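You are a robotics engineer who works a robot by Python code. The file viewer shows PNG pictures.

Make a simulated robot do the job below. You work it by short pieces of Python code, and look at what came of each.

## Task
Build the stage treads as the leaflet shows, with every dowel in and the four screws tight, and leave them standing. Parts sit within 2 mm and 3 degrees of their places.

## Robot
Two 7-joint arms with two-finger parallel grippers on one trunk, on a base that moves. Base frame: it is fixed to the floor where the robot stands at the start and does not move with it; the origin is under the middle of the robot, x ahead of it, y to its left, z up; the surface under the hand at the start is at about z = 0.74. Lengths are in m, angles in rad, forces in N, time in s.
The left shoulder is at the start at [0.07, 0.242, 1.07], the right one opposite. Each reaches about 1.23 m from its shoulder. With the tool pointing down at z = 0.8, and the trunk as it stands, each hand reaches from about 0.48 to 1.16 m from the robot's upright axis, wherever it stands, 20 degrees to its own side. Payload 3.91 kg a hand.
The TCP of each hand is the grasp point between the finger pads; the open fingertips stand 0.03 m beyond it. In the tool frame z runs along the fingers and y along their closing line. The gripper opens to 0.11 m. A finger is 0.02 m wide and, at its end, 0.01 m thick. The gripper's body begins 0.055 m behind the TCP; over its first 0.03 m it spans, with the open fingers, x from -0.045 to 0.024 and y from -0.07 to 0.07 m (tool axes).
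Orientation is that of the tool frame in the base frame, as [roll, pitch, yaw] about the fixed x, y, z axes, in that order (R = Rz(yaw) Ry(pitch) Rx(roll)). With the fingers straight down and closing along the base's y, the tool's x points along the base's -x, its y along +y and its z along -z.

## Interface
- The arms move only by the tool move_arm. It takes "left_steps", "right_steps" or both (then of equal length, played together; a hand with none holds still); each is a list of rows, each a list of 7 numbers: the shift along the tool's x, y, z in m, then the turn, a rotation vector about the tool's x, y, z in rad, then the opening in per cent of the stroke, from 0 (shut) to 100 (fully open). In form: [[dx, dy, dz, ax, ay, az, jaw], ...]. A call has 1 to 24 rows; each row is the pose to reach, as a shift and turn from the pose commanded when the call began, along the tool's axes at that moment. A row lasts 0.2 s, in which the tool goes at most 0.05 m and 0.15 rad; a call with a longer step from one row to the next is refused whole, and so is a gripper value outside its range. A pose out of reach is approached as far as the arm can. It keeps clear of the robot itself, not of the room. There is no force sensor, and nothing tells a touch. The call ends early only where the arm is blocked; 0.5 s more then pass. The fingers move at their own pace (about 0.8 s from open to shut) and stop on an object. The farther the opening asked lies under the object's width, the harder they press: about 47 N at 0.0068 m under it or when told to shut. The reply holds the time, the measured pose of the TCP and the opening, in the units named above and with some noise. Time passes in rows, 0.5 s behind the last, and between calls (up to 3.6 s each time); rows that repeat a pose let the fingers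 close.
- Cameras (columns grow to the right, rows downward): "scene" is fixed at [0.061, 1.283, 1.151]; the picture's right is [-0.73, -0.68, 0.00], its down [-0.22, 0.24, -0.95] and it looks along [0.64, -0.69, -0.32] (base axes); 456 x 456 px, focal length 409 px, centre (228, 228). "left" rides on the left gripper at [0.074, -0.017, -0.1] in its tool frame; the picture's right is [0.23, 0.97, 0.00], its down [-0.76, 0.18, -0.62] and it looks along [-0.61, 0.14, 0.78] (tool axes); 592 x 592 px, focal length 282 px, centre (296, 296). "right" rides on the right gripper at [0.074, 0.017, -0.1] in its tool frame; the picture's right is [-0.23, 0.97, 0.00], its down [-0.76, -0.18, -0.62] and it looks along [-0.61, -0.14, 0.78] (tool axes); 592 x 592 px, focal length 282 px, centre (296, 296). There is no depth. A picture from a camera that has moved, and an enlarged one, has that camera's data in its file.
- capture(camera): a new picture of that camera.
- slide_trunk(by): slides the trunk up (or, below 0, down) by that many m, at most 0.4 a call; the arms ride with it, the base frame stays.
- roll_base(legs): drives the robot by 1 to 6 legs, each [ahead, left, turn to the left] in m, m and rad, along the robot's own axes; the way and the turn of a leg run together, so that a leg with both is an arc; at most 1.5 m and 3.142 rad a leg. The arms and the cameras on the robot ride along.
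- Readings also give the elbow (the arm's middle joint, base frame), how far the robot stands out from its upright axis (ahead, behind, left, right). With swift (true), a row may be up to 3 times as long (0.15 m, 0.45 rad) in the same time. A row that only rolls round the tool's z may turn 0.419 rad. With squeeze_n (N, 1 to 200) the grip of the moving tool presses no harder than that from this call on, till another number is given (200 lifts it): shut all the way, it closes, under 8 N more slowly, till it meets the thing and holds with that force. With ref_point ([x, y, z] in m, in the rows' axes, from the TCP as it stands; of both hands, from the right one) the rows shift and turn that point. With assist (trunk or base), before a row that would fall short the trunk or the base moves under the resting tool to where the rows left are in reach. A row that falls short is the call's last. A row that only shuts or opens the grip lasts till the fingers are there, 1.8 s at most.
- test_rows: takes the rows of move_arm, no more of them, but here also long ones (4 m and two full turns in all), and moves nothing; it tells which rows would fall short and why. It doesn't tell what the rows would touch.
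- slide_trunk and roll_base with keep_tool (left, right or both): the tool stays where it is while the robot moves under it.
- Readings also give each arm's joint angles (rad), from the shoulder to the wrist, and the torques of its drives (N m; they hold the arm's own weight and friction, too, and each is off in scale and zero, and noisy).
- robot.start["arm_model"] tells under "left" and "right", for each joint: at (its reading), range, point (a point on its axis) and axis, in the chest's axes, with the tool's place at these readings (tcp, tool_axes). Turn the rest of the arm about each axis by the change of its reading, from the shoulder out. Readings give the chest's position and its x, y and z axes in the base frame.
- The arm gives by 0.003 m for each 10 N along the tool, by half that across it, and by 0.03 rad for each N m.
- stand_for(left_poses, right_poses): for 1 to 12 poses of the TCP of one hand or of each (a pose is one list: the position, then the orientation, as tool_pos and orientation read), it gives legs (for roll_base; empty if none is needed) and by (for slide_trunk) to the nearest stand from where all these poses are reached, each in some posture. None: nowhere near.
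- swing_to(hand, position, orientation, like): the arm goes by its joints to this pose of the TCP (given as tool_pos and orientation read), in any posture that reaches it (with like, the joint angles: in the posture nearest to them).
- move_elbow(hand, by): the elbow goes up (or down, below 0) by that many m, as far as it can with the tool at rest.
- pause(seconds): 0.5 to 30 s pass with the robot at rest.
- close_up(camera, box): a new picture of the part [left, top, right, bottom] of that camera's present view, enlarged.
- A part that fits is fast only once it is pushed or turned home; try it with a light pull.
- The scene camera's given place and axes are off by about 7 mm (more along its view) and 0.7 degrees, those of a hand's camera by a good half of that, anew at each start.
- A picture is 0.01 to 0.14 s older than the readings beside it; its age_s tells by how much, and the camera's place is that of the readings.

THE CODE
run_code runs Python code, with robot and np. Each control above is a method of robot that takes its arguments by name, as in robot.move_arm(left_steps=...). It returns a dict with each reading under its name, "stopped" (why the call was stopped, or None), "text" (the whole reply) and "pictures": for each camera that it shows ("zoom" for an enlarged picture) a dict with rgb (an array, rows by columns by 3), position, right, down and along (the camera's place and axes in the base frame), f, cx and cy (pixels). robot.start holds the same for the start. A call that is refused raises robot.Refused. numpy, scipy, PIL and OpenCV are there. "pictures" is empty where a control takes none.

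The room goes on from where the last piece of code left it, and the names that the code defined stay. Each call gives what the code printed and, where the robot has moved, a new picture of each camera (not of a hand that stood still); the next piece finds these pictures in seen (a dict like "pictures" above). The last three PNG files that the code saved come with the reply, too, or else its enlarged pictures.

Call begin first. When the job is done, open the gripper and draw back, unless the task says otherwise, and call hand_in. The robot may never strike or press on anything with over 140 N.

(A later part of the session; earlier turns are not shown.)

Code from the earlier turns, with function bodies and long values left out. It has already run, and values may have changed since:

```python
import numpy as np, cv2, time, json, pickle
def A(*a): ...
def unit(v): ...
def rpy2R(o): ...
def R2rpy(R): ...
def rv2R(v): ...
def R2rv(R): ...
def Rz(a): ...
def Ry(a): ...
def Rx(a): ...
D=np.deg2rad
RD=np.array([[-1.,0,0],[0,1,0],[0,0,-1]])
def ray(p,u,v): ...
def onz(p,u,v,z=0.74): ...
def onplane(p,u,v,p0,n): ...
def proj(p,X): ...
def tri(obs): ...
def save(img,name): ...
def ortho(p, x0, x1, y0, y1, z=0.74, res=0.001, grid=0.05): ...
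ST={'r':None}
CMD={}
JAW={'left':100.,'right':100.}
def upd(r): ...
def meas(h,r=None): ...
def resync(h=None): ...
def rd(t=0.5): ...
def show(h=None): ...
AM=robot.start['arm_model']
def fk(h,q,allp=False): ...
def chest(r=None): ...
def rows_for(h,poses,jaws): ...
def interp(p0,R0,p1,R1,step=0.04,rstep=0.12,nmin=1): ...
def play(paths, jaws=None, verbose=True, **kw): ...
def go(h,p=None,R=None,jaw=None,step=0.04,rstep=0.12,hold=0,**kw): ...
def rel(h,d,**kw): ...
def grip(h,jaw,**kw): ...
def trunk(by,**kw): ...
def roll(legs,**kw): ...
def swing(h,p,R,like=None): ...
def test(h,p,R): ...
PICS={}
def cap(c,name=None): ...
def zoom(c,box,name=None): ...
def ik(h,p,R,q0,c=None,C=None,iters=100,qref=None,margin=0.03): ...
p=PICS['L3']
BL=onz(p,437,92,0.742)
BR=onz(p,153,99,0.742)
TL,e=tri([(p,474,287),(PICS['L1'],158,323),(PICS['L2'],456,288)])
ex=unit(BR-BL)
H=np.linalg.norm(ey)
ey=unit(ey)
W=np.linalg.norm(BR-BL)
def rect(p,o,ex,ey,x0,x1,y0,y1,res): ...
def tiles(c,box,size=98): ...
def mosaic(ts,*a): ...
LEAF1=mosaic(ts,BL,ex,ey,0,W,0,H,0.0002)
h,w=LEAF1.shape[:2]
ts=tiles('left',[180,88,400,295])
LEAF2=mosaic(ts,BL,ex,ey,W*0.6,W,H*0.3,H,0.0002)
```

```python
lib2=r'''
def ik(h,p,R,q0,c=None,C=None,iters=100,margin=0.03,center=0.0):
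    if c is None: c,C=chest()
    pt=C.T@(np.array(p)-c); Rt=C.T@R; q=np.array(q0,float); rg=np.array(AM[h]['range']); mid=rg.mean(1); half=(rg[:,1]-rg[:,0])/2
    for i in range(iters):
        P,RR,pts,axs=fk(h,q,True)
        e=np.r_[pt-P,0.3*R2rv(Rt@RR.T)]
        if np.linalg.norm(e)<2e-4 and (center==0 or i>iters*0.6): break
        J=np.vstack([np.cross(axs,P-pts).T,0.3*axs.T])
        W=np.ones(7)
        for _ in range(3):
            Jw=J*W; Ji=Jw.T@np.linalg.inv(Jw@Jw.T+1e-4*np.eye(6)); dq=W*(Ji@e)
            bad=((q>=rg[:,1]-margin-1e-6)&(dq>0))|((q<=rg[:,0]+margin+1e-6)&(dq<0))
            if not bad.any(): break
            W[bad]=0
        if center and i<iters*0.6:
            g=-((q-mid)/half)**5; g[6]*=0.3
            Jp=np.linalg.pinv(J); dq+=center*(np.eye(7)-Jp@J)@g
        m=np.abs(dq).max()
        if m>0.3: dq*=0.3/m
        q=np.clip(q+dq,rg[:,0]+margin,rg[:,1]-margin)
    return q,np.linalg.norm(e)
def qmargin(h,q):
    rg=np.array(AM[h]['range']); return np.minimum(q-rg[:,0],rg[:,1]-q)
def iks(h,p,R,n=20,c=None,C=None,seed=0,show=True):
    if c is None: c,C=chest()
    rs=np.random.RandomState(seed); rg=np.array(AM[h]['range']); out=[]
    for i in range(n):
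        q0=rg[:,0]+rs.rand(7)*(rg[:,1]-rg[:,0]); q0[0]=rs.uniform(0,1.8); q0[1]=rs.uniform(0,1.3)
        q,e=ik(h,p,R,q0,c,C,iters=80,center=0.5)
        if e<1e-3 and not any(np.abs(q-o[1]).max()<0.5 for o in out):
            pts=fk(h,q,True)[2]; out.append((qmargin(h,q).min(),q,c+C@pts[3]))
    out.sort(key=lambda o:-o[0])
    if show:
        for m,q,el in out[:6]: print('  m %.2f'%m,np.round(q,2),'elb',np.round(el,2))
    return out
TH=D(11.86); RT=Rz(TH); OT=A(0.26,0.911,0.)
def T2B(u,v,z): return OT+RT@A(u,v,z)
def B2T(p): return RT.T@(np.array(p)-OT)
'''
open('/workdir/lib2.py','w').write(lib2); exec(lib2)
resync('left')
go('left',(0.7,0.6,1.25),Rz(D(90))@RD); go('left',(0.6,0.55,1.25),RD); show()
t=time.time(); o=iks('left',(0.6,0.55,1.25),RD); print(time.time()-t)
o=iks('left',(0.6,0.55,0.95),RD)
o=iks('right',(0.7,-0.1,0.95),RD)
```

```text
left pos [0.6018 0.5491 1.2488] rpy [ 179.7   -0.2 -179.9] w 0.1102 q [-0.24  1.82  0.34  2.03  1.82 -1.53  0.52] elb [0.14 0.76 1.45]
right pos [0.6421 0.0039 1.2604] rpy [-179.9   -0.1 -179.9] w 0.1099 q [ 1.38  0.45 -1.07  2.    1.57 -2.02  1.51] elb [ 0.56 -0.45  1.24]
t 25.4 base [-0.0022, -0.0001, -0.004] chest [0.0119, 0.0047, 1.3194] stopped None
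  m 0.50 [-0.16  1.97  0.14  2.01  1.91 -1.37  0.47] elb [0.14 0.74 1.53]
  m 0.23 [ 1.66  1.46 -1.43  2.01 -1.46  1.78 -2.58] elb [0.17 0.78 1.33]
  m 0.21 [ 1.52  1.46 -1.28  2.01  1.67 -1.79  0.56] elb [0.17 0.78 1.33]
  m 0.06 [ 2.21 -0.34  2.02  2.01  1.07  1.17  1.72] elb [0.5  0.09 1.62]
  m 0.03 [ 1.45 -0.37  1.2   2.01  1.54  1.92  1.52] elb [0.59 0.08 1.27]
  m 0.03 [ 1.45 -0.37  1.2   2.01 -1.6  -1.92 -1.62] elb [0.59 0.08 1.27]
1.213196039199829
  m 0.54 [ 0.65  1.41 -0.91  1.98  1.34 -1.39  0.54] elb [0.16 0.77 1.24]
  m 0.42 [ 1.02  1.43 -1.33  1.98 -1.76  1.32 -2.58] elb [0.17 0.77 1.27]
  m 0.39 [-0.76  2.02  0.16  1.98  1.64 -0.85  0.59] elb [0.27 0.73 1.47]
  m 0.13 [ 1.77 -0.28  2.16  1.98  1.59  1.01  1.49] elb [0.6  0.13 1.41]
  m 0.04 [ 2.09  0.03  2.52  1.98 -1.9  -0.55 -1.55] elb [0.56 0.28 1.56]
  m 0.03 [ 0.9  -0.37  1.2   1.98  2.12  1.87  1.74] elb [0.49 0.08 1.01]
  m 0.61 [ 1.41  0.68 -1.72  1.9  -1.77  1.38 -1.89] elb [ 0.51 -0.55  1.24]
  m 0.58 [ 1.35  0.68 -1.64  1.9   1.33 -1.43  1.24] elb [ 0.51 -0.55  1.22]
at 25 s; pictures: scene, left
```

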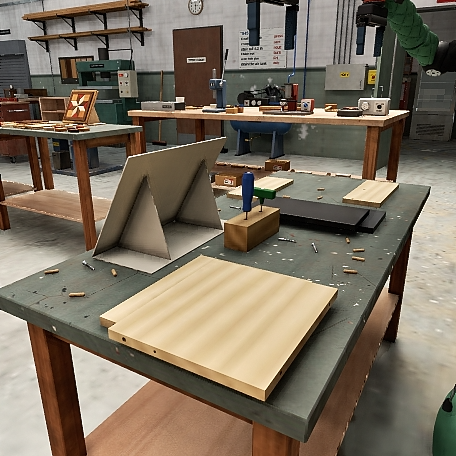

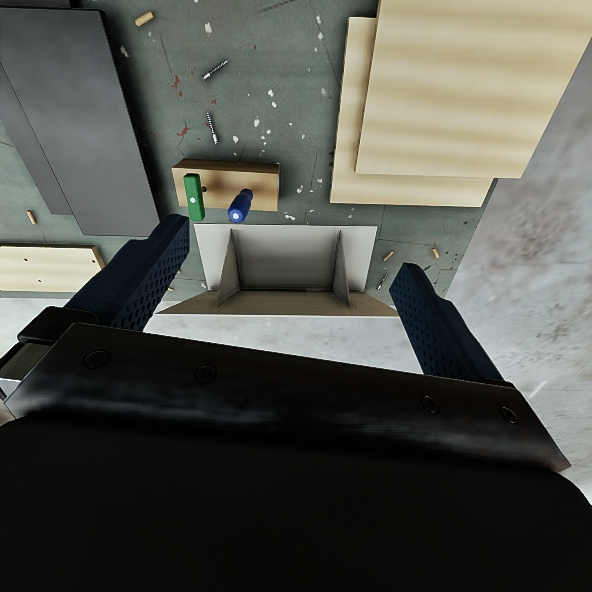

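```python
CAL={'left':[], 'right':[]}
def calview(h,p,R):
    go(h,p,R); rd(0.8); f=cap(h); z=[zoom(h,b) for b in ([0,0,296,296],[296,0,592,296])]
    CAL[h].append((f,z,meas(h)))
    print(np.round(meas(h)[0]-CMD[h][0],4),np.round(R2rv(meas(h)[1]@CMD[h][1].T),4),np.round(ST['r'][h+'_joint angles'],2))
go('left',(0.52,0.45,1.1),RD)
views=[((0.48,0.42,0.98),0,0,0),((0.50,0.42,0.88),0,0,0),((0.50,0.36,0.95),50,0,0),((0.52,0.36,0.98),100,0,0),((0.56,0.40,1.0),140,0,0),((0.5,0.42,0.98),40,15,10),((0.50,0.48,0.95),-50,0,0),((0.52,0.48,0.98),-100,0,0),((0.56,0.45,1.0),-150,0,0),((0.52,0.45,0.98),-60,-15,15),((0.55,0.42,0.97),0,0,22),((0.5,0.42,1.05),0,0,0)]
for p,yaw,rx,ry in views:
    calview('left',p,Ry(D(ry))@Rx(D(rx))@Rz(D(yaw))@RD)
save(np.vstack([np.hstack([cv2.resize(CAL['left'][i*4+j][0]['rgb'][:400],None,fx=.5,fy=.5) for j in range(4)]) for i in range(3)]),'cal')
```

```text
[ 0.0033 -0.0014 -0.0013] [0.0026 0.003  0.0016] [-0.69  1.86  0.22  2.38  1.36 -1.08  0.99]
[0.0023 0.     0.0014] [0.0026 0.003  0.0016] [-0.99  2.04  0.27  2.25  1.23 -0.82  1.12]
[ 0.0025  0.     -0.0012] [ 0.0033 -0.0007  0.0009] [-0.96  2.07  0.39  2.35  1.31 -0.94  2.07]
[0.0008 0.0016 0.0005] [-0.0021  0.0002  0.0033] [-0.93  2.03  0.47  2.34  1.4  -1.02  2.87]
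off left [-0.0237 -0.0242 -0.0128] [-0.0036  0.0031 -0.4489]
[-0.0239 -0.0239 -0.0131] [-0.0044  0.0025 -0.4489] [-1.12  1.89  0.75  2.3   1.41 -1.19  3.02]
off left [-0.0097 -0.0017 -0.0123] [-0.0049 -0.0025 -0.4458]
[-0.0095 -0.0017 -0.0123] [-0.0049 -0.0026 -0.4438] [-0.84  2.15  0.26  2.37  1.28 -1.14  1.48]
off left [ 0.0164 -0.0063 -0.0123] [-0.008   0.0045 -0.4479]
[ 0.0167 -0.006  -0.0123] [-0.0062  0.0054 -0.4479] [-0.67  2.11 -0.01  2.23  1.47 -0.73 -0.42]
off left [ 0.0153 -0.0141 -0.0127] [-0.0005  0.0041 -0.4443]
[ 0.0154 -0.0141 -0.0128] [-0.0005  0.0041 -0.4423] [-0.64  2.16  0.01  2.23  1.55 -0.74 -1.32]
off left [-0.0026 -0.0297 -0.0147] [-0.0038 -0.0033 -0.4486]
[-0.0026 -0.0294 -0.0142] [-0.0047  0.0028 -0.4466] [-0.7   2.21  0.13  2.23  1.6  -0.76 -2.14]
off left [ 0.0013 -0.0125 -0.0134] [-0.007   0.0022 -0.4433]
[ 0.0018 -0.0124 -0.0132] [-0.0067  0.0013 -0.4442] [-0.75  2.3   0.05  2.12  2.15 -0.83 -1.01]
off left [-0.0145 -0.022  -0.0122] [-0.0065  0.0036 -0.4417]
[-0.0144 -0.0219 -0.0123] [-0.0069  0.0016 -0.4437] [-0.89  2.37  0.25  2.15  1.85 -1.    0.42]
off left [-0.0101 -0.0013 -0.0122] [-0.002  -0.0016 -0.4476]
[-0.0098 -0.0015 -0.0124] [-0.002  -0.0016 -0.4476] [-0.44  2.1   0.    2.39  1.57 -0.89  0.5 ]
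at 63 s; pictures: scene, left, cal.png
```

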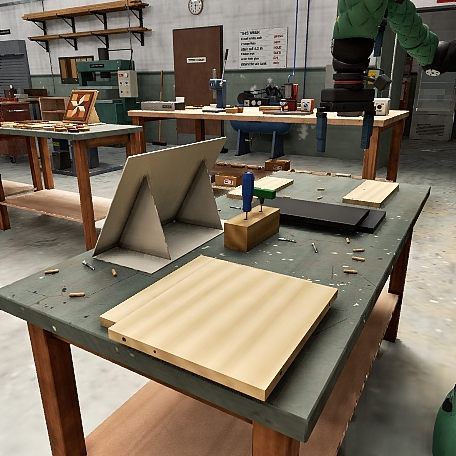

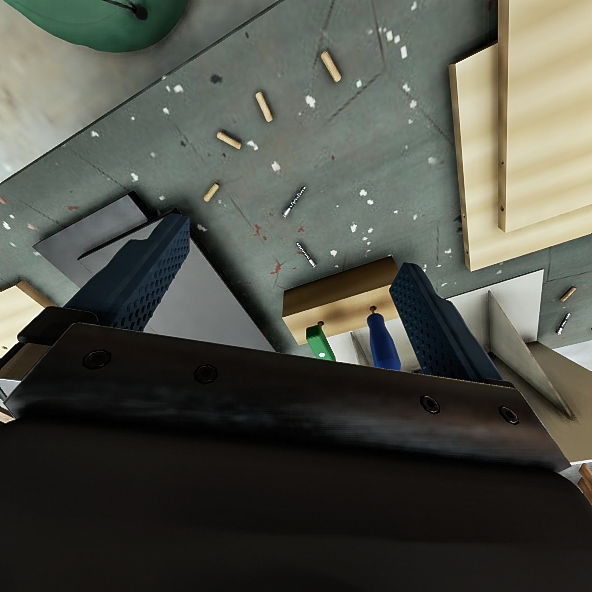

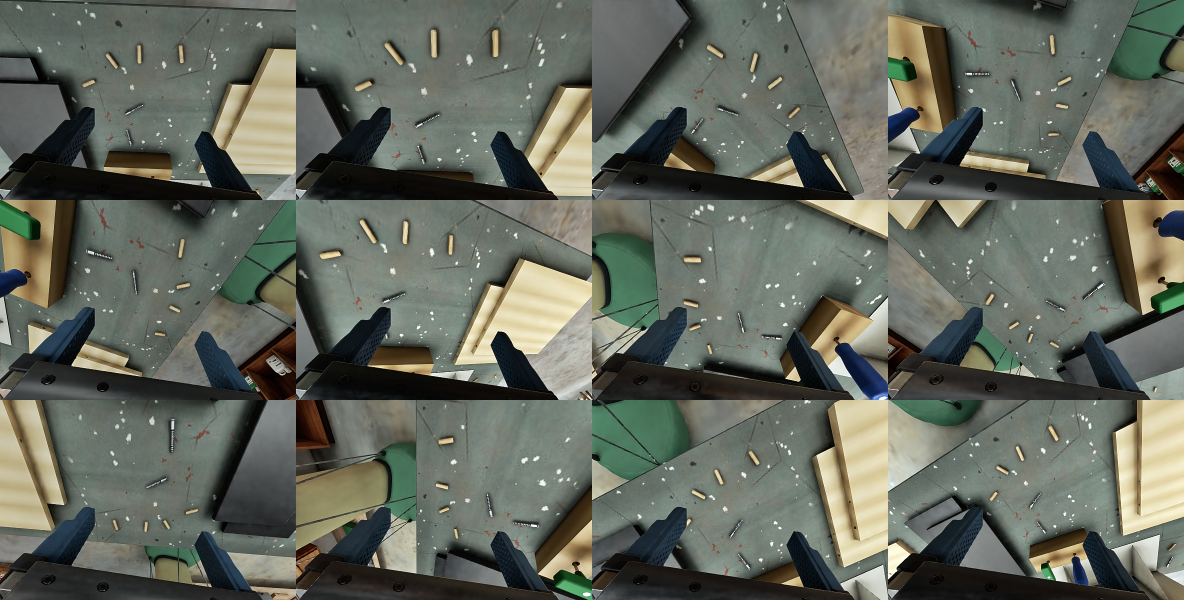

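```python
resync()
from scipy.optimize import least_squares
def camR(p): 
    M=np.array([p['right'],p['down'],p['along']]).T; U,_,V=np.linalg.svd(M); return U@V
def corrected(p,x):
    q=dict(p); R=camR(p); q['position']=np.array(p['position'])+R@x[:3]; R2=R@rv2R(x[3:6])
    q['right'],q['down'],q['along']=R2[:,0],R2[:,1],R2[:,2]
    if len(x)>6: q['f']=p['f']*(1+x[6])
    return q
def orth2(p,x0,x1,y0,y1,z,res):
    xs=x1-res*np.arange(int((x1-x0)/res)); ys=y1-res*np.arange(int((y1-y0)/res))
    X,Y=np.meshgrid(xs,ys,indexing='ij'); P=np.stack([X,Y,np.full_like(X,z)],-1)
    uv=proj(p,P).astype(np.float32); h,w=p['rgb'].shape[:2]
    m=(uv[...,0]>2)&(uv[...,0]<w-2)&(uv[...,1]>2)&(uv[...,1]<h-2)&(((P-np.array(p['position']))@np.array(p['along']))>0)
    return cv2.remap(np.ascontiguousarray(p['rgb']),uv[...,0]-0.5,uv[...,1]-0.5,cv2.INTER_LINEAR),m
def blobs(p):
    # white paint specks: centroids (pixel coords, continuous) 
    im=p['rgb'].astype(np.float32); g=im.min(2)
    bg=cv2.medianBlur(g.astype(np.uint8),41).astype(np.float32)
    d=cv2.GaussianBlur(g,(0,0),1.0)-bg
    m=(d>40).astype(np.uint8); n,lab,st,ce=cv2.connectedComponentsWithStats(m)
    out=[]
    for i in range(1,n):
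        x,y,w,h,a=st[i]
        if a<10 or a>700 or x<3 or y<3 or x+w>g.shape[1]-3 or y+h>g.shape[0]-3: continue
        mm=lab==i; col=im[mm].mean(0)
        if (col.max()-col.min())/col.max()>0.2: continue
        if d[mm].max()<60: continue
        wgt=(d-30)*mm; yy,xx=np.nonzero(mm); ww=wgt[yy,xx]
        out.append(((xx*ww).sum()/ww.sum()+0.5,(yy*ww).sum()/ww.sum()+0.5,a))
    return out
def calib(h,x0=np.zeros(7),z0=0.74,region=None,tols=(0.006,0.003,0.0015,0.001),usef=False):
    obs=[]
    for vi,(f,zs,_) in enumerate(CAL[h]):
        for z in zs:
            for u,v,a in blobs(z): obs.append((vi,z,u,v))
    x=np.array(x0,float); zt=z0
    for tol in tols:
        pts=np.array([onz(corrected(z,x),u,v,zt) for vi,z,u,v in obs])
        ok=np.array([region(p) for p in pts]); used=np.zeros(len(obs),bool); tracks=[]
        vis=np.array([o[0] for o in obs])
        order=np.argsort([-(np.linalg.norm(pts-pts[i],axis=1)<tol).sum() for i in range(len(obs))])
        for i in order:
            if used[i] or not ok[i]: continue
            idx=np.where((np.linalg.norm(pts-pts[i],axis=1)<tol)&~used)[0]
            if len(set(vis[idx]))<len(idx) or len(idx)<4: continue
            used[idx]=True; tracks.append(idx)
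        ids=np.concatenate(tracks); tid=np.concatenate([[k]*len(t) for k,t in enumerate(tracks)])
        Rs=np.array([camR(obs[i][1]) for i in ids]); ps=np.array([obs[i][1]['position'] for i in ids])
        dc=np.array([[(obs[i][2]-obs[i][1]['cx'])/obs[i][1]['f'],(obs[i][3]-obs[i][1]['cy'])/obs[i][1]['f'],1] for i in ids])
        def pts_(y):
            d=dc.copy(); 
            if usef: d[:,:2]/=(1+y[6])
            d=np.einsum('nij,nj->ni',Rs,d@rv2R(y[3:6]).T); o=ps+Rs@y[:3]
            t=(y[7]-o[:,2])/d[:,2]; return o+d*t[:,None], t*np.linalg.norm(d,axis=1)
        def res(y):
            P,t=pts_(y); M=np.array([P[tid==k].mean(0) for k in range(len(tracks))])
            return np.r_[((P-M[tid])[:,:2]/t[:,None]*0.3).ravel()*1000,y[6]*(0 if usef else 1000)]
        s=least_squares(res,np.r_[x,zt],loss='soft_l1',f_scale=0.3,x_scale=1e-3); x=s.x[:7]; zt=s.x[7]
        r=res(s.x)[:-1].reshape(-1,2)
        print(tol,len(tracks),len(ids),np.round(s.x*1000,2),'rms mm',np.sqrt((r**2).mean()).round(3))
    for vi in range(len(CAL[h])):
        m=vis[ids]==vi
        if m.any(): print(vi,m.sum(),r[m].mean(0).round(2),r[m].std(0).round(2))
    P,_=pts_(s.x)
    return x,zt,np.array([P[tid==k].mean(0) for k in range(len(tracks))])
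regL=lambda p: 0.01<B2T(p)[0]<0.36 and -0.66<B2T(p)[1]<-0.30
xL,zt,specks=calib('left',region=regL)
xL2,zt2,_=calib('left',xL,zt,region=regL,tols=(0.0015,),usef=True)
```

```text
0.006 37 310 [ -3.5   -0.55   3.19   1.59   3.91   0.89   0.   743.04] rms mm 0.74
0.003 42 341 [ -3.7   -0.48   3.24   1.8    4.32   1.13   0.   743.15] rms mm 0.555
0.0015 37 297 [ -3.87  -0.4    3.64   2.46   4.15   2.24   0.   742.94] rms mm 0.377
0.001 32 260 [ -3.81  -0.54   3.91   2.53   3.39   3.45   0.   742.69] rms mm 0.309
0 29 [ 0.1  -0.24] [0.14 0.2 ]
1 17 [-0.47  0.13] [0.24 0.11]
3 16 [ 0.22 -0.09] [0.25 0.18]
4 21 [-0.05  0.4 ] [0.17 0.13]
5 29 [0.06 0.16] [0.22 0.13]
6 25 [0.51 0.11] [0.09 0.16]
7 27 [-0.11 -0.01] [0.22 0.15]
8 24 [-0.12 -0.12] [0.29 0.19]
9 20 [0.34 0.24] [0.28 0.13]
10 23 [-0.39 -0.42] [0.19 0.24]
11 29 [-0.14 -0.02] [0.15 0.18]
0.0015 36 289 [ -3.75  -0.62   4.56   1.95   3.69   2.48  -3.3  742.79] rms mm 0.349
0 32 [ 0.06 -0.21] [0.19 0.19]
1 20 [-0.48  0.21] [0.26 0.29]
2 7 [0.87 0.06] [0.19 0.4 ]
3 16 [ 0.22 -0.08] [0.26 0.15]
4 21 [-0.05  0.41] [0.2  0.09]
5 32 [0.07 0.15] [0.24 0.2 ]
6 28 [0.52 0.02] [0.17 0.35]
7 29 [-0.11 -0.04] [0.18 0.17]
8 24 [-0.14 -0.15] [0.3  0.17]
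9 21 [0.32 0.32] [0.26 0.11]
10 28 [-0.43 -0.43] [0.18 0.25]
11 31 [-0.2 -0. ] [0.17 0.22]
at 63 s; pictures: none, as the robot has not moved
```

```python
lib3=r'''
class Halt(Exception): pass
def play(paths,jaws=None,verbose=True,strict=True,tolp=0.012,tolr=0.06,**kw):
    n=max(len(v) for v in paths.values())
    paths={h:list(v)+[v[-1]]*(n-len(v)) for h,v in paths.items()}
    jw={}
    for h in paths:
        j=(jaws or {}).get(h); j=JAW[h] if j is None else j
        jw[h]=list(j) if np.ndim(j) else [j]*n
    for i in range(0,n,24):
        args={h+'_steps':rows_for(h,paths[h][i:i+24],jw[h][i:i+24]) for h in paths}
        r=upd(robot.move_arm(**args,**kw))
        for h in paths:
            CMD[h]=paths[h][min(i+24,n)-1]; JAW[h]=jw[h][min(i+24,n)-1]
        extra=[l for l in r['text'].split('\n') if not l.startswith(('clock','left_','right_','trunk travel','robot x','stands out','chest '))]
        if extra and verbose: print('NOTE:',extra)
        short=any('short' in l for l in extra)
        if r['stopped'] or short:
            print('STOPPED:',r['stopped'])
            for h in paths: resync(h)
            if strict: raise Halt(str(r['stopped']))
            return r
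    for h in paths:
        p,R=meas(h); e=p-CMD[h][0]; er=R2rv(R@CMD[h][1].T)
        if verbose and (np.linalg.norm(e)>0.004 or np.linalg.norm(er)>0.02): print('off',h,e,er)
        if strict and (np.linalg.norm(e)>tolp or np.linalg.norm(er)>tolr): raise Halt('far off')
    return r
'''
open('/workdir/lib3.py','w').write(lib3); exec(lib3)
resync()
go('left',(0.45,0.8,1.2),RD)
go('right',(0.55,0.25,1.1),Rz(D(30))@RD); show()
print(iks('right',(0.5,0.42,0.95),RD) and '')
```

```text
NOTE: ["left joints allow a turn about the tool's z of: [2.967, -3.665]"]
NOTE: ["right joints allow a turn about the tool's z of: [1.745, -4.189]"]
left pos [0.4484 0.8003 1.2004] rpy [-179.8    0.1  179.9] w 0.1102 q [ 0.31  2.22 -0.76  1.9   2.1  -1.08 -0.16] elb [0.   0.69 1.62]
right pos [0.5495 0.2511 1.1007] rpy [ 179.9    0.3 -150.3] w 0.1099 q [ 1.45  0.09 -1.5   1.88  1.46 -1.66  1.26] elb [ 0.61 -0.25  1.25]
t 68.8 base [-0.0022, -0.0001, -0.004] chest [0.0088, 0.0078, 1.3169] stopped None
  m 0.16 [ 1.34 -0.24 -1.71  1.52  1.35 -1.48  1.79] elb [ 0.57 -0.07  1.2 ]
  m 0.15 [ 1.41 -0.26 -1.77  1.52 -1.72  1.4  -1.34] elb [ 0.58 -0.07  1.23]
  m 0.04 [ 0.8  -0.29 -1.24  1.52  0.73 -1.97  1.5 ] elb [ 0.44 -0.05  0.97]
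at 69 s; pictures: scene, right, left
```

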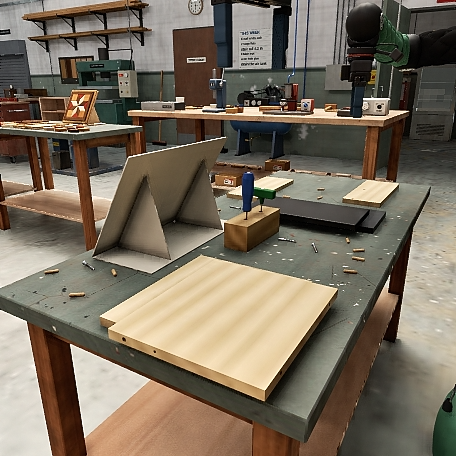

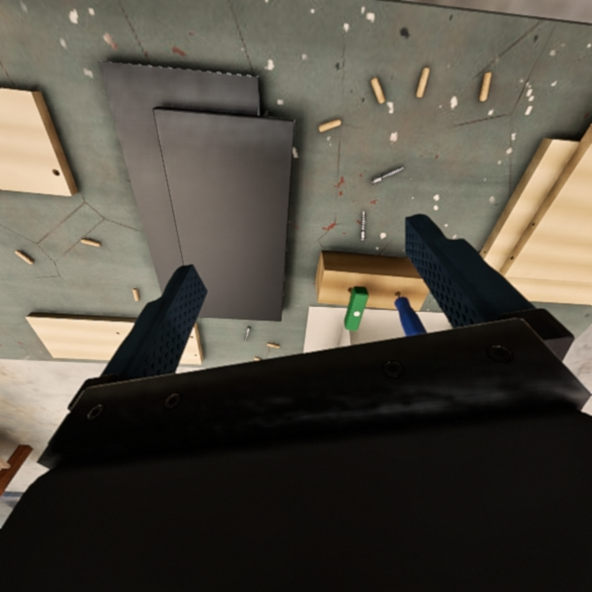

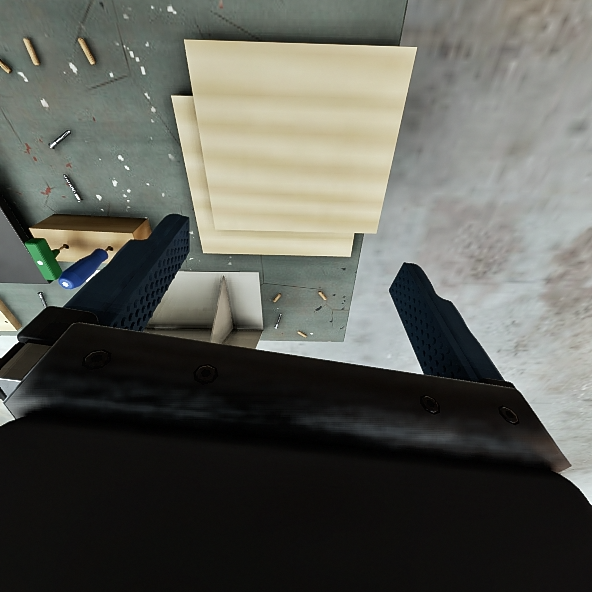

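```python
lib3=lib3.replace("'stands out','chest ')","'stands out','chest ','left joints allow','right joints allow')")
open('/workdir/lib3.py','w').write(lib3); exec(lib3)
views=[((0.50,0.38,0.98),20,0,0),((0.52,0.38,0.90),20,0,0),((0.52,0.40,0.98),-25,0,0),((0.52,0.36,0.96),70,0,0),((0.53,0.36,0.98),120,0,0),((0.56,0.38,1.0),170,0,0),((0.56,0.40,0.98),215,0,0),((0.54,0.36,1.0),140,15,10),((0.52,0.38,0.98),60,20,-10),((0.55,0.38,0.97),20,0,20),((0.52,0.38,1.05),20,0,0)]
for p,yaw,rx,ry in views:
    calview('right',p,Ry(D(ry))@Rx(D(rx))@Rz(D(yaw))@RD)
xR,ztR,specksR=calib('right',z0=0.743,region=regL,tols=(0.008,0.004,0.002,0.0015))
from scipy.spatial import cKDTree
d,i=cKDTree(specks).query(specksR); m=d<0.004; print(m.sum(),(specksR[m]-specks[i[m]]).mean(0)*1000,(specksR[m]-specks[i[m]]).std(0)*1000)
```

```text
[0.0021 0.0013 0.0008] [-0.0007 -0.0056  0.0035] [ 1.33 -0.16 -1.63  1.66  1.32 -1.56  1.47]
[0.0003 0.0017 0.001 ] [-0.0007 -0.0056  0.0035] [ 1.26 -0.16 -1.71  1.57  1.25 -1.48  1.41]
[0.0007 0.0013 0.0007] [-0.0027 -0.002  -0.0043] [ 1.27 -0.19 -1.57  1.58  1.26 -1.63  2.2 ]
[0.0016 0.0019 0.0019] [-0.0015 -0.0012 -0.0041] [ 1.37 -0.13 -1.69  1.65  1.35 -1.49  0.58]
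[0.0003 0.0007 0.0015] [ 0.0042 -0.0052 -0.0028] [ 1.44 -0.12 -1.71  1.65  1.42 -1.45 -0.3 ]
[-0.0002 -0.0003  0.001 ] [-0.0015 -0.0048 -0.0045] [ 1.48 -0.16 -1.71  1.57  1.47 -1.44 -1.23]
[0.0003 0.0013 0.0015] [-0.0001  0.0012  0.0001] [ 1.48 -0.2  -1.74  1.51  1.48 -1.41 -2.03]
[0.0023 0.0017 0.0009] [-0.0018  0.001  -0.0035] [ 1.36 -0.02 -1.61  1.68  1.49 -1.27 -0.73]
[0.0016 0.0002 0.0003] [ 0.0016 -0.0008 -0.0046] [ 1.26 -0.04 -1.61  1.8   1.   -1.32  0.8 ]
[0.002  0.0004 0.0006] [ 0.0009  0.0023 -0.0045] [ 1.18 -0.15 -1.45  1.43  1.5  -1.68  1.23]
[0.0021 0.0025 0.0016] [ 0.0038 -0.0029 -0.0055] [ 1.33 -0.16 -1.49  1.65  1.33 -1.7   1.44]
0.008 31 238 [ -1.69  -1.94   0.09   6.16   3.61   3.68   0.   736.77] rms mm 0.599
0.004 33 248 [ -1.76  -1.86   0.17   6.33   3.82   3.72   0.   736.94] rms mm 0.508
0.002 42 289 [ -1.62  -1.93   0.22   5.92   3.52   3.73   0.   737.44] rms mm 0.427
0.0015 40 279 [ -1.66  -1.86   0.14   5.98   3.44   4.03   0.   737.56] rms mm 0.395
0 26 [ 0.45 -0.26] [0.15 0.25]
1 18 [-0.65  0.05] [0.2  0.15]
2 19 [-0.04  0.35] [0.11 0.28]
3 16 [ 0.34 -0.1 ] [0.3  0.15]
4 27 [-0.18 -0.08] [0.41 0.37]
5 31 [-0.11  0.  ] [0.12 0.16]
6 34 [0.03 0.2 ] [0.18 0.61]
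7 33 [-0.11 -0.13] [0.2  0.56]
8 32 [0.07 0.15] [0.19 0.24]
9 19 [0.27 0.61] [0.28 0.25]
10 24 [-0.12 -0.53] [0.1  0.13]
code14:8: RuntimeWarning: Mean of empty slice.
  d,i=cKDTree(specks).query(specksR); m=d<0.004; print(m.sum(),(specksR[m]-specks[i[m]]).mean(0)*1000,(specksR[m]-specks[i[m]]).std(0)*1000)
numpy/_core/_methods.py:136: RuntimeWarning: invalid value encountered in divide
  ret = um.true_divide(
numpy/_core/_methods.py:222: RuntimeWarning: Degrees of freedom <= 0 for slice
  ret = _var(a, axis=axis, dtype=dtype, out=out, ddof=ddof,
numpy/_core/_methods.py:180: RuntimeWarning: invalid value encountered in divide
  arrmean = um.true_divide(arrmean, div, out=arrmean,
numpy/_core/_methods.py:211: RuntimeWarning: invalid value encountered in divide
  ret = um.true_divide(
0 [nan nan nan] [nan nan nan]
at 100 s; pictures: scene, right, 169_zoom.png, 173_zoom.png, 174_zoom.png
```

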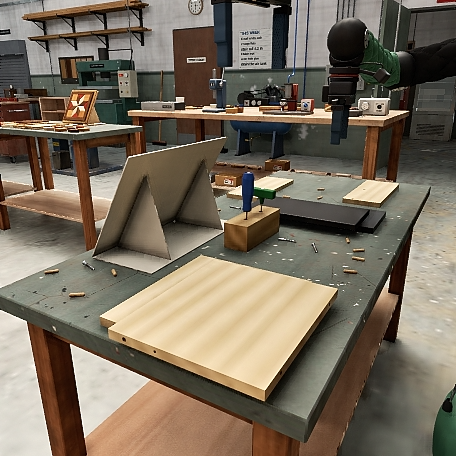

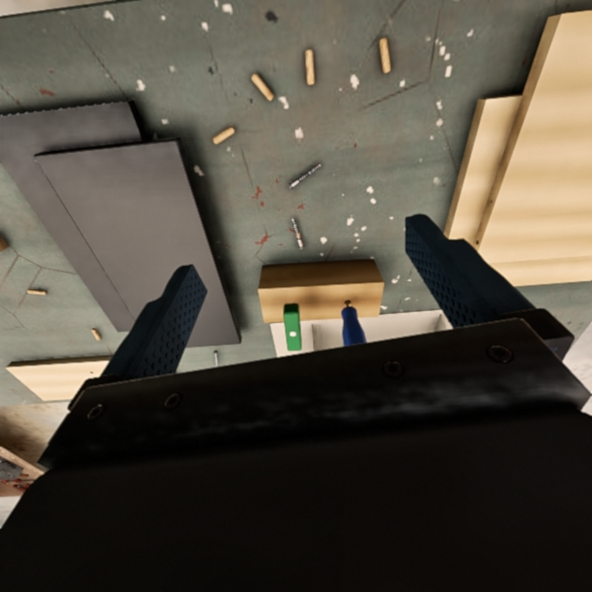

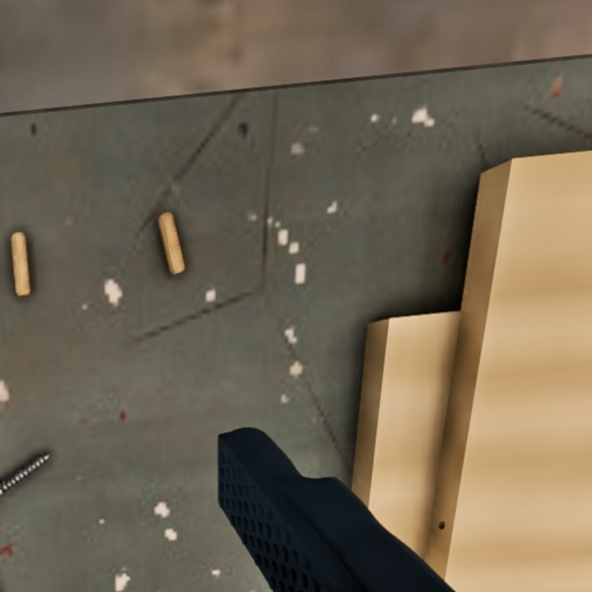

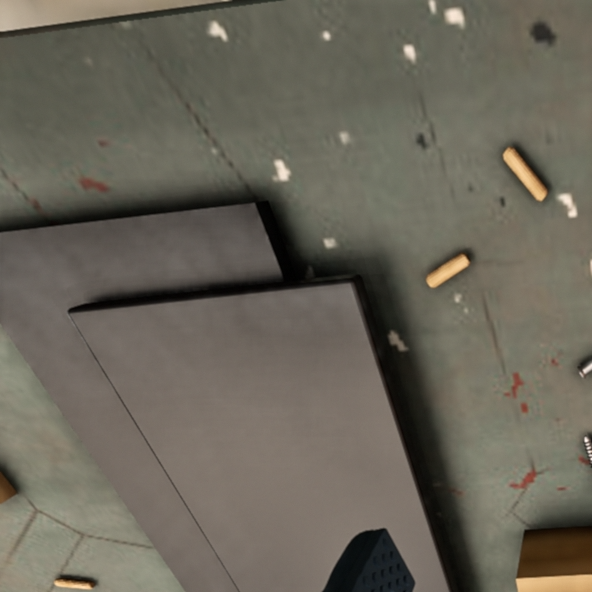

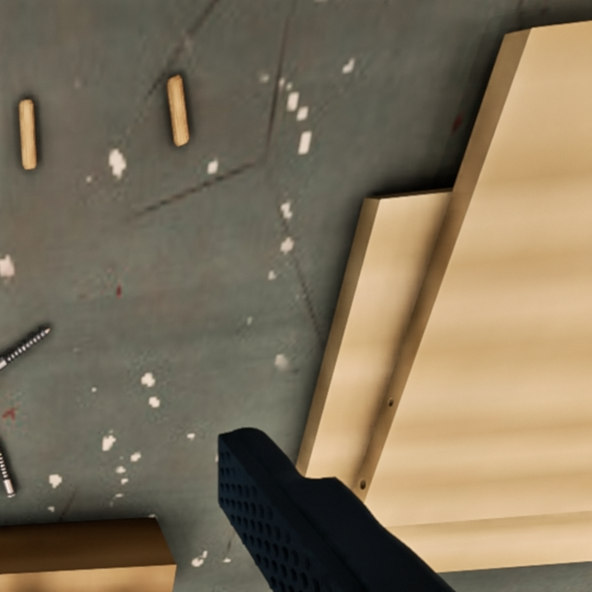

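```python
d,i=cKDTree(specks[:,:2]).query(specksR[:,:2]); m=d<0.006; print(m.sum(),(specksR[m]-specks[i[m]]).mean(0)*1000,(specksR[m]-specks[i[m]]).std(0)*1000)
def toolcam(h,p):
    # camera picture expressed in tool frame
    P,R=meas(h); q=dict(p); q['position']=R.T@(np.array(p['position'])-P)
    for k in('right','down','along'): q[k]=R.T@np.array(p[k])
    return q
for h in('left','right'):
    rd(); t=toolcam(h,cap(h)); print(h,t['position'],t['right'],t['down'],t['along'])
def draw(p,segs,col=(255,0,0),im=None,th=1):
    im=np.ascontiguousarray(p['rgb']).copy() if im is None else im
    for a,b in segs:
        if min((np.array(a)-p['position'])@p['along'],(np.array(b)-p['position'])@p['along'])<0.005: continue
        u=np.clip((proj(p,a)-0.5)*16,-1e6,1e6).astype(int); v=np.clip((proj(p,b)-0.5)*16,-1e6,1e6).astype(int)
        cv2.line(im,tuple(map(int,u)),tuple(map(int,v)),col,th,cv2.LINE_AA,4)
    return im
XC={'left':xL,'right':xR}
def fingsegs(w):
    s=[]
    for sg in(-1,1):
        y=sg*w/2
        s+=[((-.01,y,.03),(.01,y,.03)),((.01,y,.03),(.01,y,-.03)),((-.01,y,.03),(-.01,y,-.03)),((.01,y,.03),(.01,y+sg*.01,.03)),((-.01,y,0),(.01,y,0))]
    return s
ims=[]
FING={}
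for h in('left','right'):
    row=[]
    for j in(100,20):
        w=grip(h,j); rd(); w=ST['r'][h+'_gripper_width']
        for sg in (-1,1):
            t=toolcam(h,cap(h)); c=proj(t,(0,sg*w/2,0.02))
            z=toolcam(h,corrected(zoom(h,[c[0]-49,c[1]-49,c[0]+49,c[1]+49]),XC[h])); FING[h,j,sg]=(z,w)
            row.append(cv2.resize(draw(z,fingsegs(w)),(400,400),interpolation=cv2.INTER_AREA))
    ims.append(np.hstack(row))
save(np.vstack(ims),'fing')
```

```text
28 [-0.1333  1.3379 -5.1301] [1.6437 1.5378 0.    ]
left [ 0.0736 -0.0173 -0.0999] [0.228  0.9737 0.    ] [-0.7631  0.1787 -0.621 ] [-0.6046  0.1415  0.7838]
right [ 0.0741  0.0163 -0.1004] [-0.2266  0.974   0.0016] [-0.7623 -0.1762 -0.6227] [-0.6062 -0.1423  0.7825]
at 106 s; pictures: scene, right, left, fing.png
```

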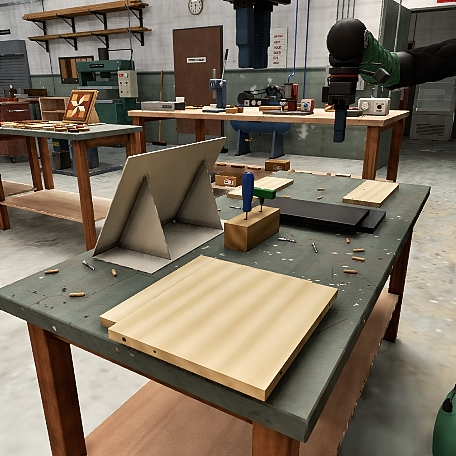

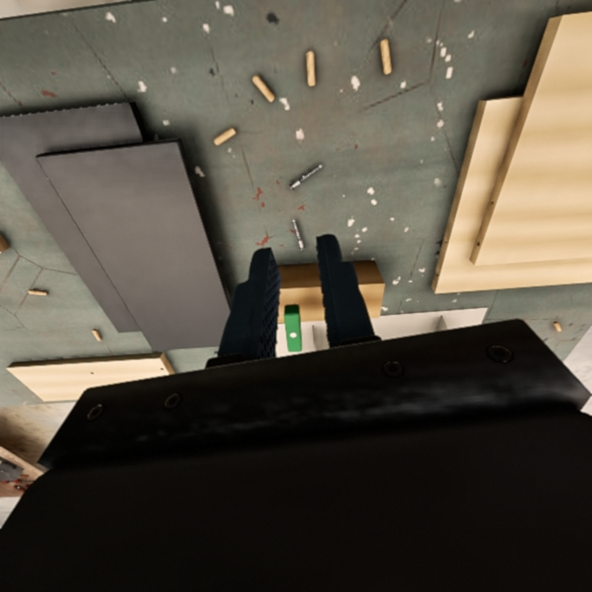

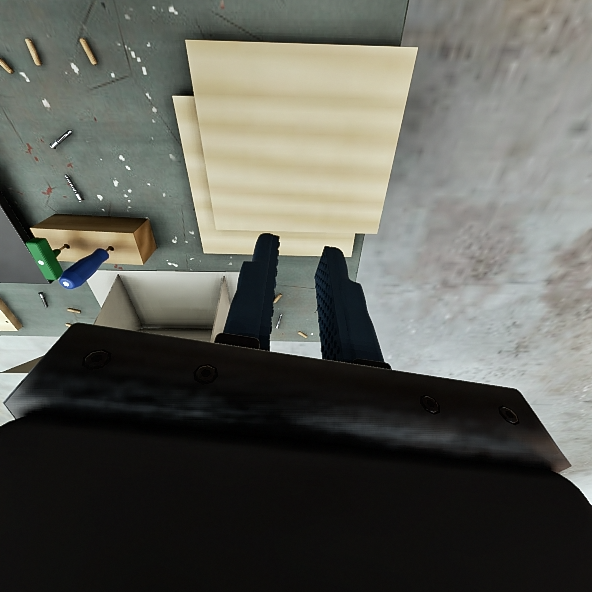

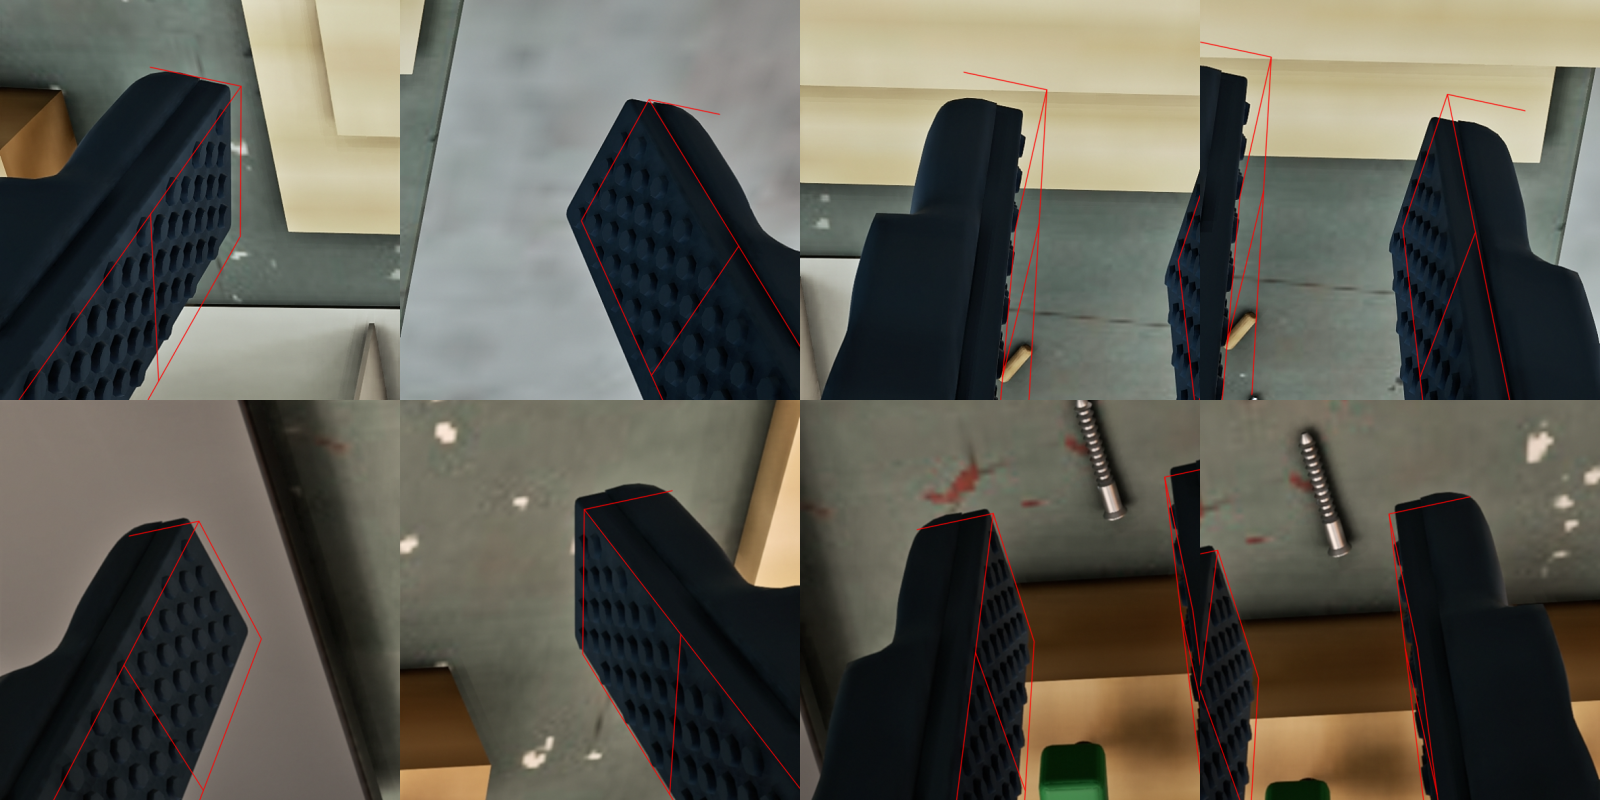

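```python
r=robot.capture(camera='left'); print(r.keys()); print(r['text']); print({k:v for k,v in r['pictures']['left'].items() if k!='rgb'})
r=go('left'); print(r.keys(), r['pictures'].keys())
for k,(z,w) in FING.items(): print(k,w,z['position'],z['along'],z['f'],z['cx'],z['cy'])
for i in range(5):
    r=rd(); t=toolcam('left',cap('left')); print(r['left_tool_pos'],r['left_orientation'],r['left_gripper_width'],t['position'],t['along'])
```

```text
dict_keys(['stopped', 'text', 'taken', 'pictures'])
taken
{'position': array([0.3772, 0.7838, 1.3005]), 'right': array([-0.2254,  0.9743, -0.0055]), 'down': array([0.7645, 0.1803, 0.6188]), 'along': array([ 0.6039,  0.1354, -0.7855]), 'f': 282.2, 'cx': 296.0, 'cy': 296.0, 'age_s': 0.043}
dict_keys(['stopped', 'text', 'clock', 'left_tool_pos', 'left_orientation', 'left_gripper_width', 'left_joint angles', 'left_joint torques', 'left_elbow', 'right_tool_pos', 'right_orientation', 'right_gripper_width', 'right_joint angles', 'right_joint torques', 'right_elbow', "left joints allow a turn about the tool's z of", 'trunk travel left (down, up)', 'robot x, y, heading', 'stands out', 'chest position', 'chest axes', 'pictures']) dict_keys([])
('left', 100, -1) 0.1102 [ 0.0718 -0.0207 -0.0962] [-0.6011  0.1455  0.7858] 1704.8 984.7 604.1
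('left', 100, 1) 0.1102 [ 0.0718 -0.0207 -0.0962] [-0.6011  0.1455  0.7858] 1704.8 -314.1 350.4
('left', 20, -1) 0.0219 [ 0.0699 -0.0201 -0.0971] [-0.6042  0.143   0.7839] 1704.8 428.9 525.6
('left', 20, 1) 0.0219 [ 0.0699 -0.0201 -0.0971] [-0.6042  0.143   0.7839] 1704.8 169.1 477.2
('right', 100, -1) 0.1099 [ 0.0758  0.015  -0.0992] [-0.6017 -0.1379  0.7867] 1704.8 900.1 368.5
('right', 100, 1) 0.1099 [ 0.0758  0.015  -0.0992] [-0.6017 -0.1379  0.7867] 1704.8 -398.7 622.2
('right', 20, -1) 0.0218 [ 0.0752  0.0161 -0.0984] [-0.6028 -0.137   0.7861] 1704.8 428.9 459.1
('right', 20, 1) 0.0218 [ 0.0752  0.0161 -0.0984] [-0.6028 -0.137   0.7861] 1704.8 169.1 513.5
[0.4496, 0.7999, 1.1997] [-3.136, -0.004, 3.141] 0.0219 [ 0.0728 -0.0167 -0.1004] [-0.607   0.1401  0.7823]
[0.4496, 0.7999, 1.1997] [-3.136, -0.004, 3.141] 0.0219 [ 0.0728 -0.0167 -0.1004] [-0.607   0.1401  0.7823]
[0.4496, 0.7999, 1.1997] [-3.136, -0.004, 3.141] 0.0219 [ 0.0728 -0.0167 -0.1004] [-0.607   0.1401  0.7823]
[0.4496, 0.7999, 1.1997] [-3.136, -0.004, 3.141] 0.0219 [ 0.0728 -0.0167 -0.1004] [-0.607   0.1401  0.7823]
[0.4496, 0.7999, 1.1997] [-3.136, -0.004, 3.141] 0.0219 [ 0.0728 -0.0167 -0.1004] [-0.607   0.1401  0.7823]
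at 109 s; pictures: scene
```

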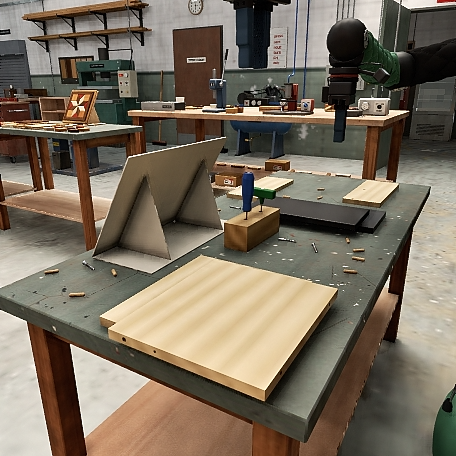

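```python
grip('left',100); grip('right',100)
h='right'; go(h,(0.52,0.38,0.92),Rz(D(20))@RD); rd(1)
def pnp_t(p,ref,z=0.74):
    b=blobs(p); pts=np.array([onz(p,u,v,z) for u,v,a in b])
    d,i=cKDTree(ref[:,:2]).query(pts[:,:2]); m=d<0.004
    return np.median(pts[m]-ref[i[m]],0),m.sum()
p0=CMD[h][0].copy(); log=[]
z=zoom(h,[148,0,444,296]); ref=np.array([onz(corrected(z,xR),u,v,0.74) for u,v,a in blobs(z)])
for k in [0,1,2,3,4,5,6,5,4,3,2,1,0,0.5,1,1.5,2]:
    go(h,p0+A(0,k*0.001,0)); z=corrected(zoom(h,[148,0,444,296]),xR); e,n=pnp_t(z,ref)
    if not log: c0=z['position'].copy(); R0c=camR(z); m0=meas(h)
    log.append(1)
    print(k,'read',np.round((meas(h)[0]-m0[0])*1000,1),np.round(R2rv(meas(h)[1]@m0[1].T)*1000,1),'cam',np.round((z['position']-c0)*1000,1),np.round(R2rv(camR(z)@R0c.T)*1000,1),'imgerr',np.round(e*1000,2),n)
```

```text
0 read [0. 0. 0.] [0. 0. 0.] cam [0. 0. 0.] [0. 0. 0.] imgerr [0.04 0.   0.  ] 22
1 read [-0.8  0.3  0.1] [0. 0. 0.] cam [-2.   1.2  0.4] [ 0.2 -0.5  0.5] imgerr [-0.69  0.94  0.  ] 22
2 read [ 0.   1.4 -0.9] [0. 0. 0.] cam [-2.6  0.4 -0.4] [-1.6 -0.8  0.4] imgerr [-1.6  -0.72  0.  ] 25
3 read [ 0.2  2.4 -0.8] [0. 0. 0.] cam [-1.1  2.  -0.1] [-2.3  2.1  0.2] imgerr [-0.88 -0.68  0.  ] 21
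4 read [-0.8  3.4 -0.3] [0. 0. 0.] cam [-2.9  3.4  0. ] [-0.7  1.1  0.8] imgerr [-1.92  0.15  0.  ] 24
5 read [-1.9  3.4 -1.1] [0. 0. 0.] cam [-2.7  4.   0.9] [-1.1 -0.6  1.2] imgerr [0.12 0.39 0.  ] 18
6 read [-0.7  5.8  0.1] [0. 0. 0.] cam [-2.9  5.   1.9] [-0.4  1.2  0.9] imgerr [-0.62  0.98  0.  ] 21
5 read [-1.9  3.8 -1. ] [0. 0. 0.] cam [-2.5  3.9 -0.5] [-0.5  0.7  0.8] imgerr [-0.81  0.71  0.  ] 22
4 read [-1.7  2.1 -1.4] [0. 0. 0.] cam [-2.5  2.6  0.9] [-1.2 -0.7  0.8] imgerr [-0.05  0.4   0.  ] 22
3 read [-1.7  2.1 -1.3] [0. 0. 0.] cam [-2.5  2.6  0.9] [-1.2 -0.6  0.8] imgerr [-0.08  0.4   0.  ] 23
2 read [-1.4  1.7 -0.6] [0. 0. 0.] cam [-2.9  1.8 -1.2] [ 0.1 -1.6  0.3] imgerr [-1.36  0.58  0.  ] 20
1 read [-0.9  0.7  0.6] [0. 0. 0.] cam [-2.7 -0.4  2.5] [-0.6 -0.2  1.2] imgerr [-0.5   0.01  0.  ] 19
0 read [-0.7 -0.7 -0.9] [0. 0. 0.] cam [-2.7 -1.3  0.4] [-0.6  1.5  0.3] imgerr [-1.87 -0.07  0.  ] 22
0.5 read [-0.8 -0.8 -1. ] [0. 0. 0.] cam [-2.7 -1.4  0.3] [-0.6  1.6  0.2] imgerr [-1.71 -0.07  0.  ] 18
1 read [-1.  -0.3 -1.6] [0. 0. 0.] cam [-2.7 -0.1 -1.1] [0.9 0.7 1.2] imgerr [-1.35  0.67  0.  ] 18
1.5 read [-0.6  0.  -1.3] [0. 0. 0.] cam [-2.3  0.2 -0.8] [1.  0.6 1.1] imgerr [-1.31  0.7   0.  ] 27
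2 read [ 0.6  2.4 -1. ] [0. 0. 0.] cam [-2.9  1.3 -1.4] [ 0.4  1.6 -0.2] imgerr [-2.5   0.43  0.  ] 20
at 122 s; pictures: scene, right, left, 252_zoom.png, 254_zoom.png, 256_zoom.png
```

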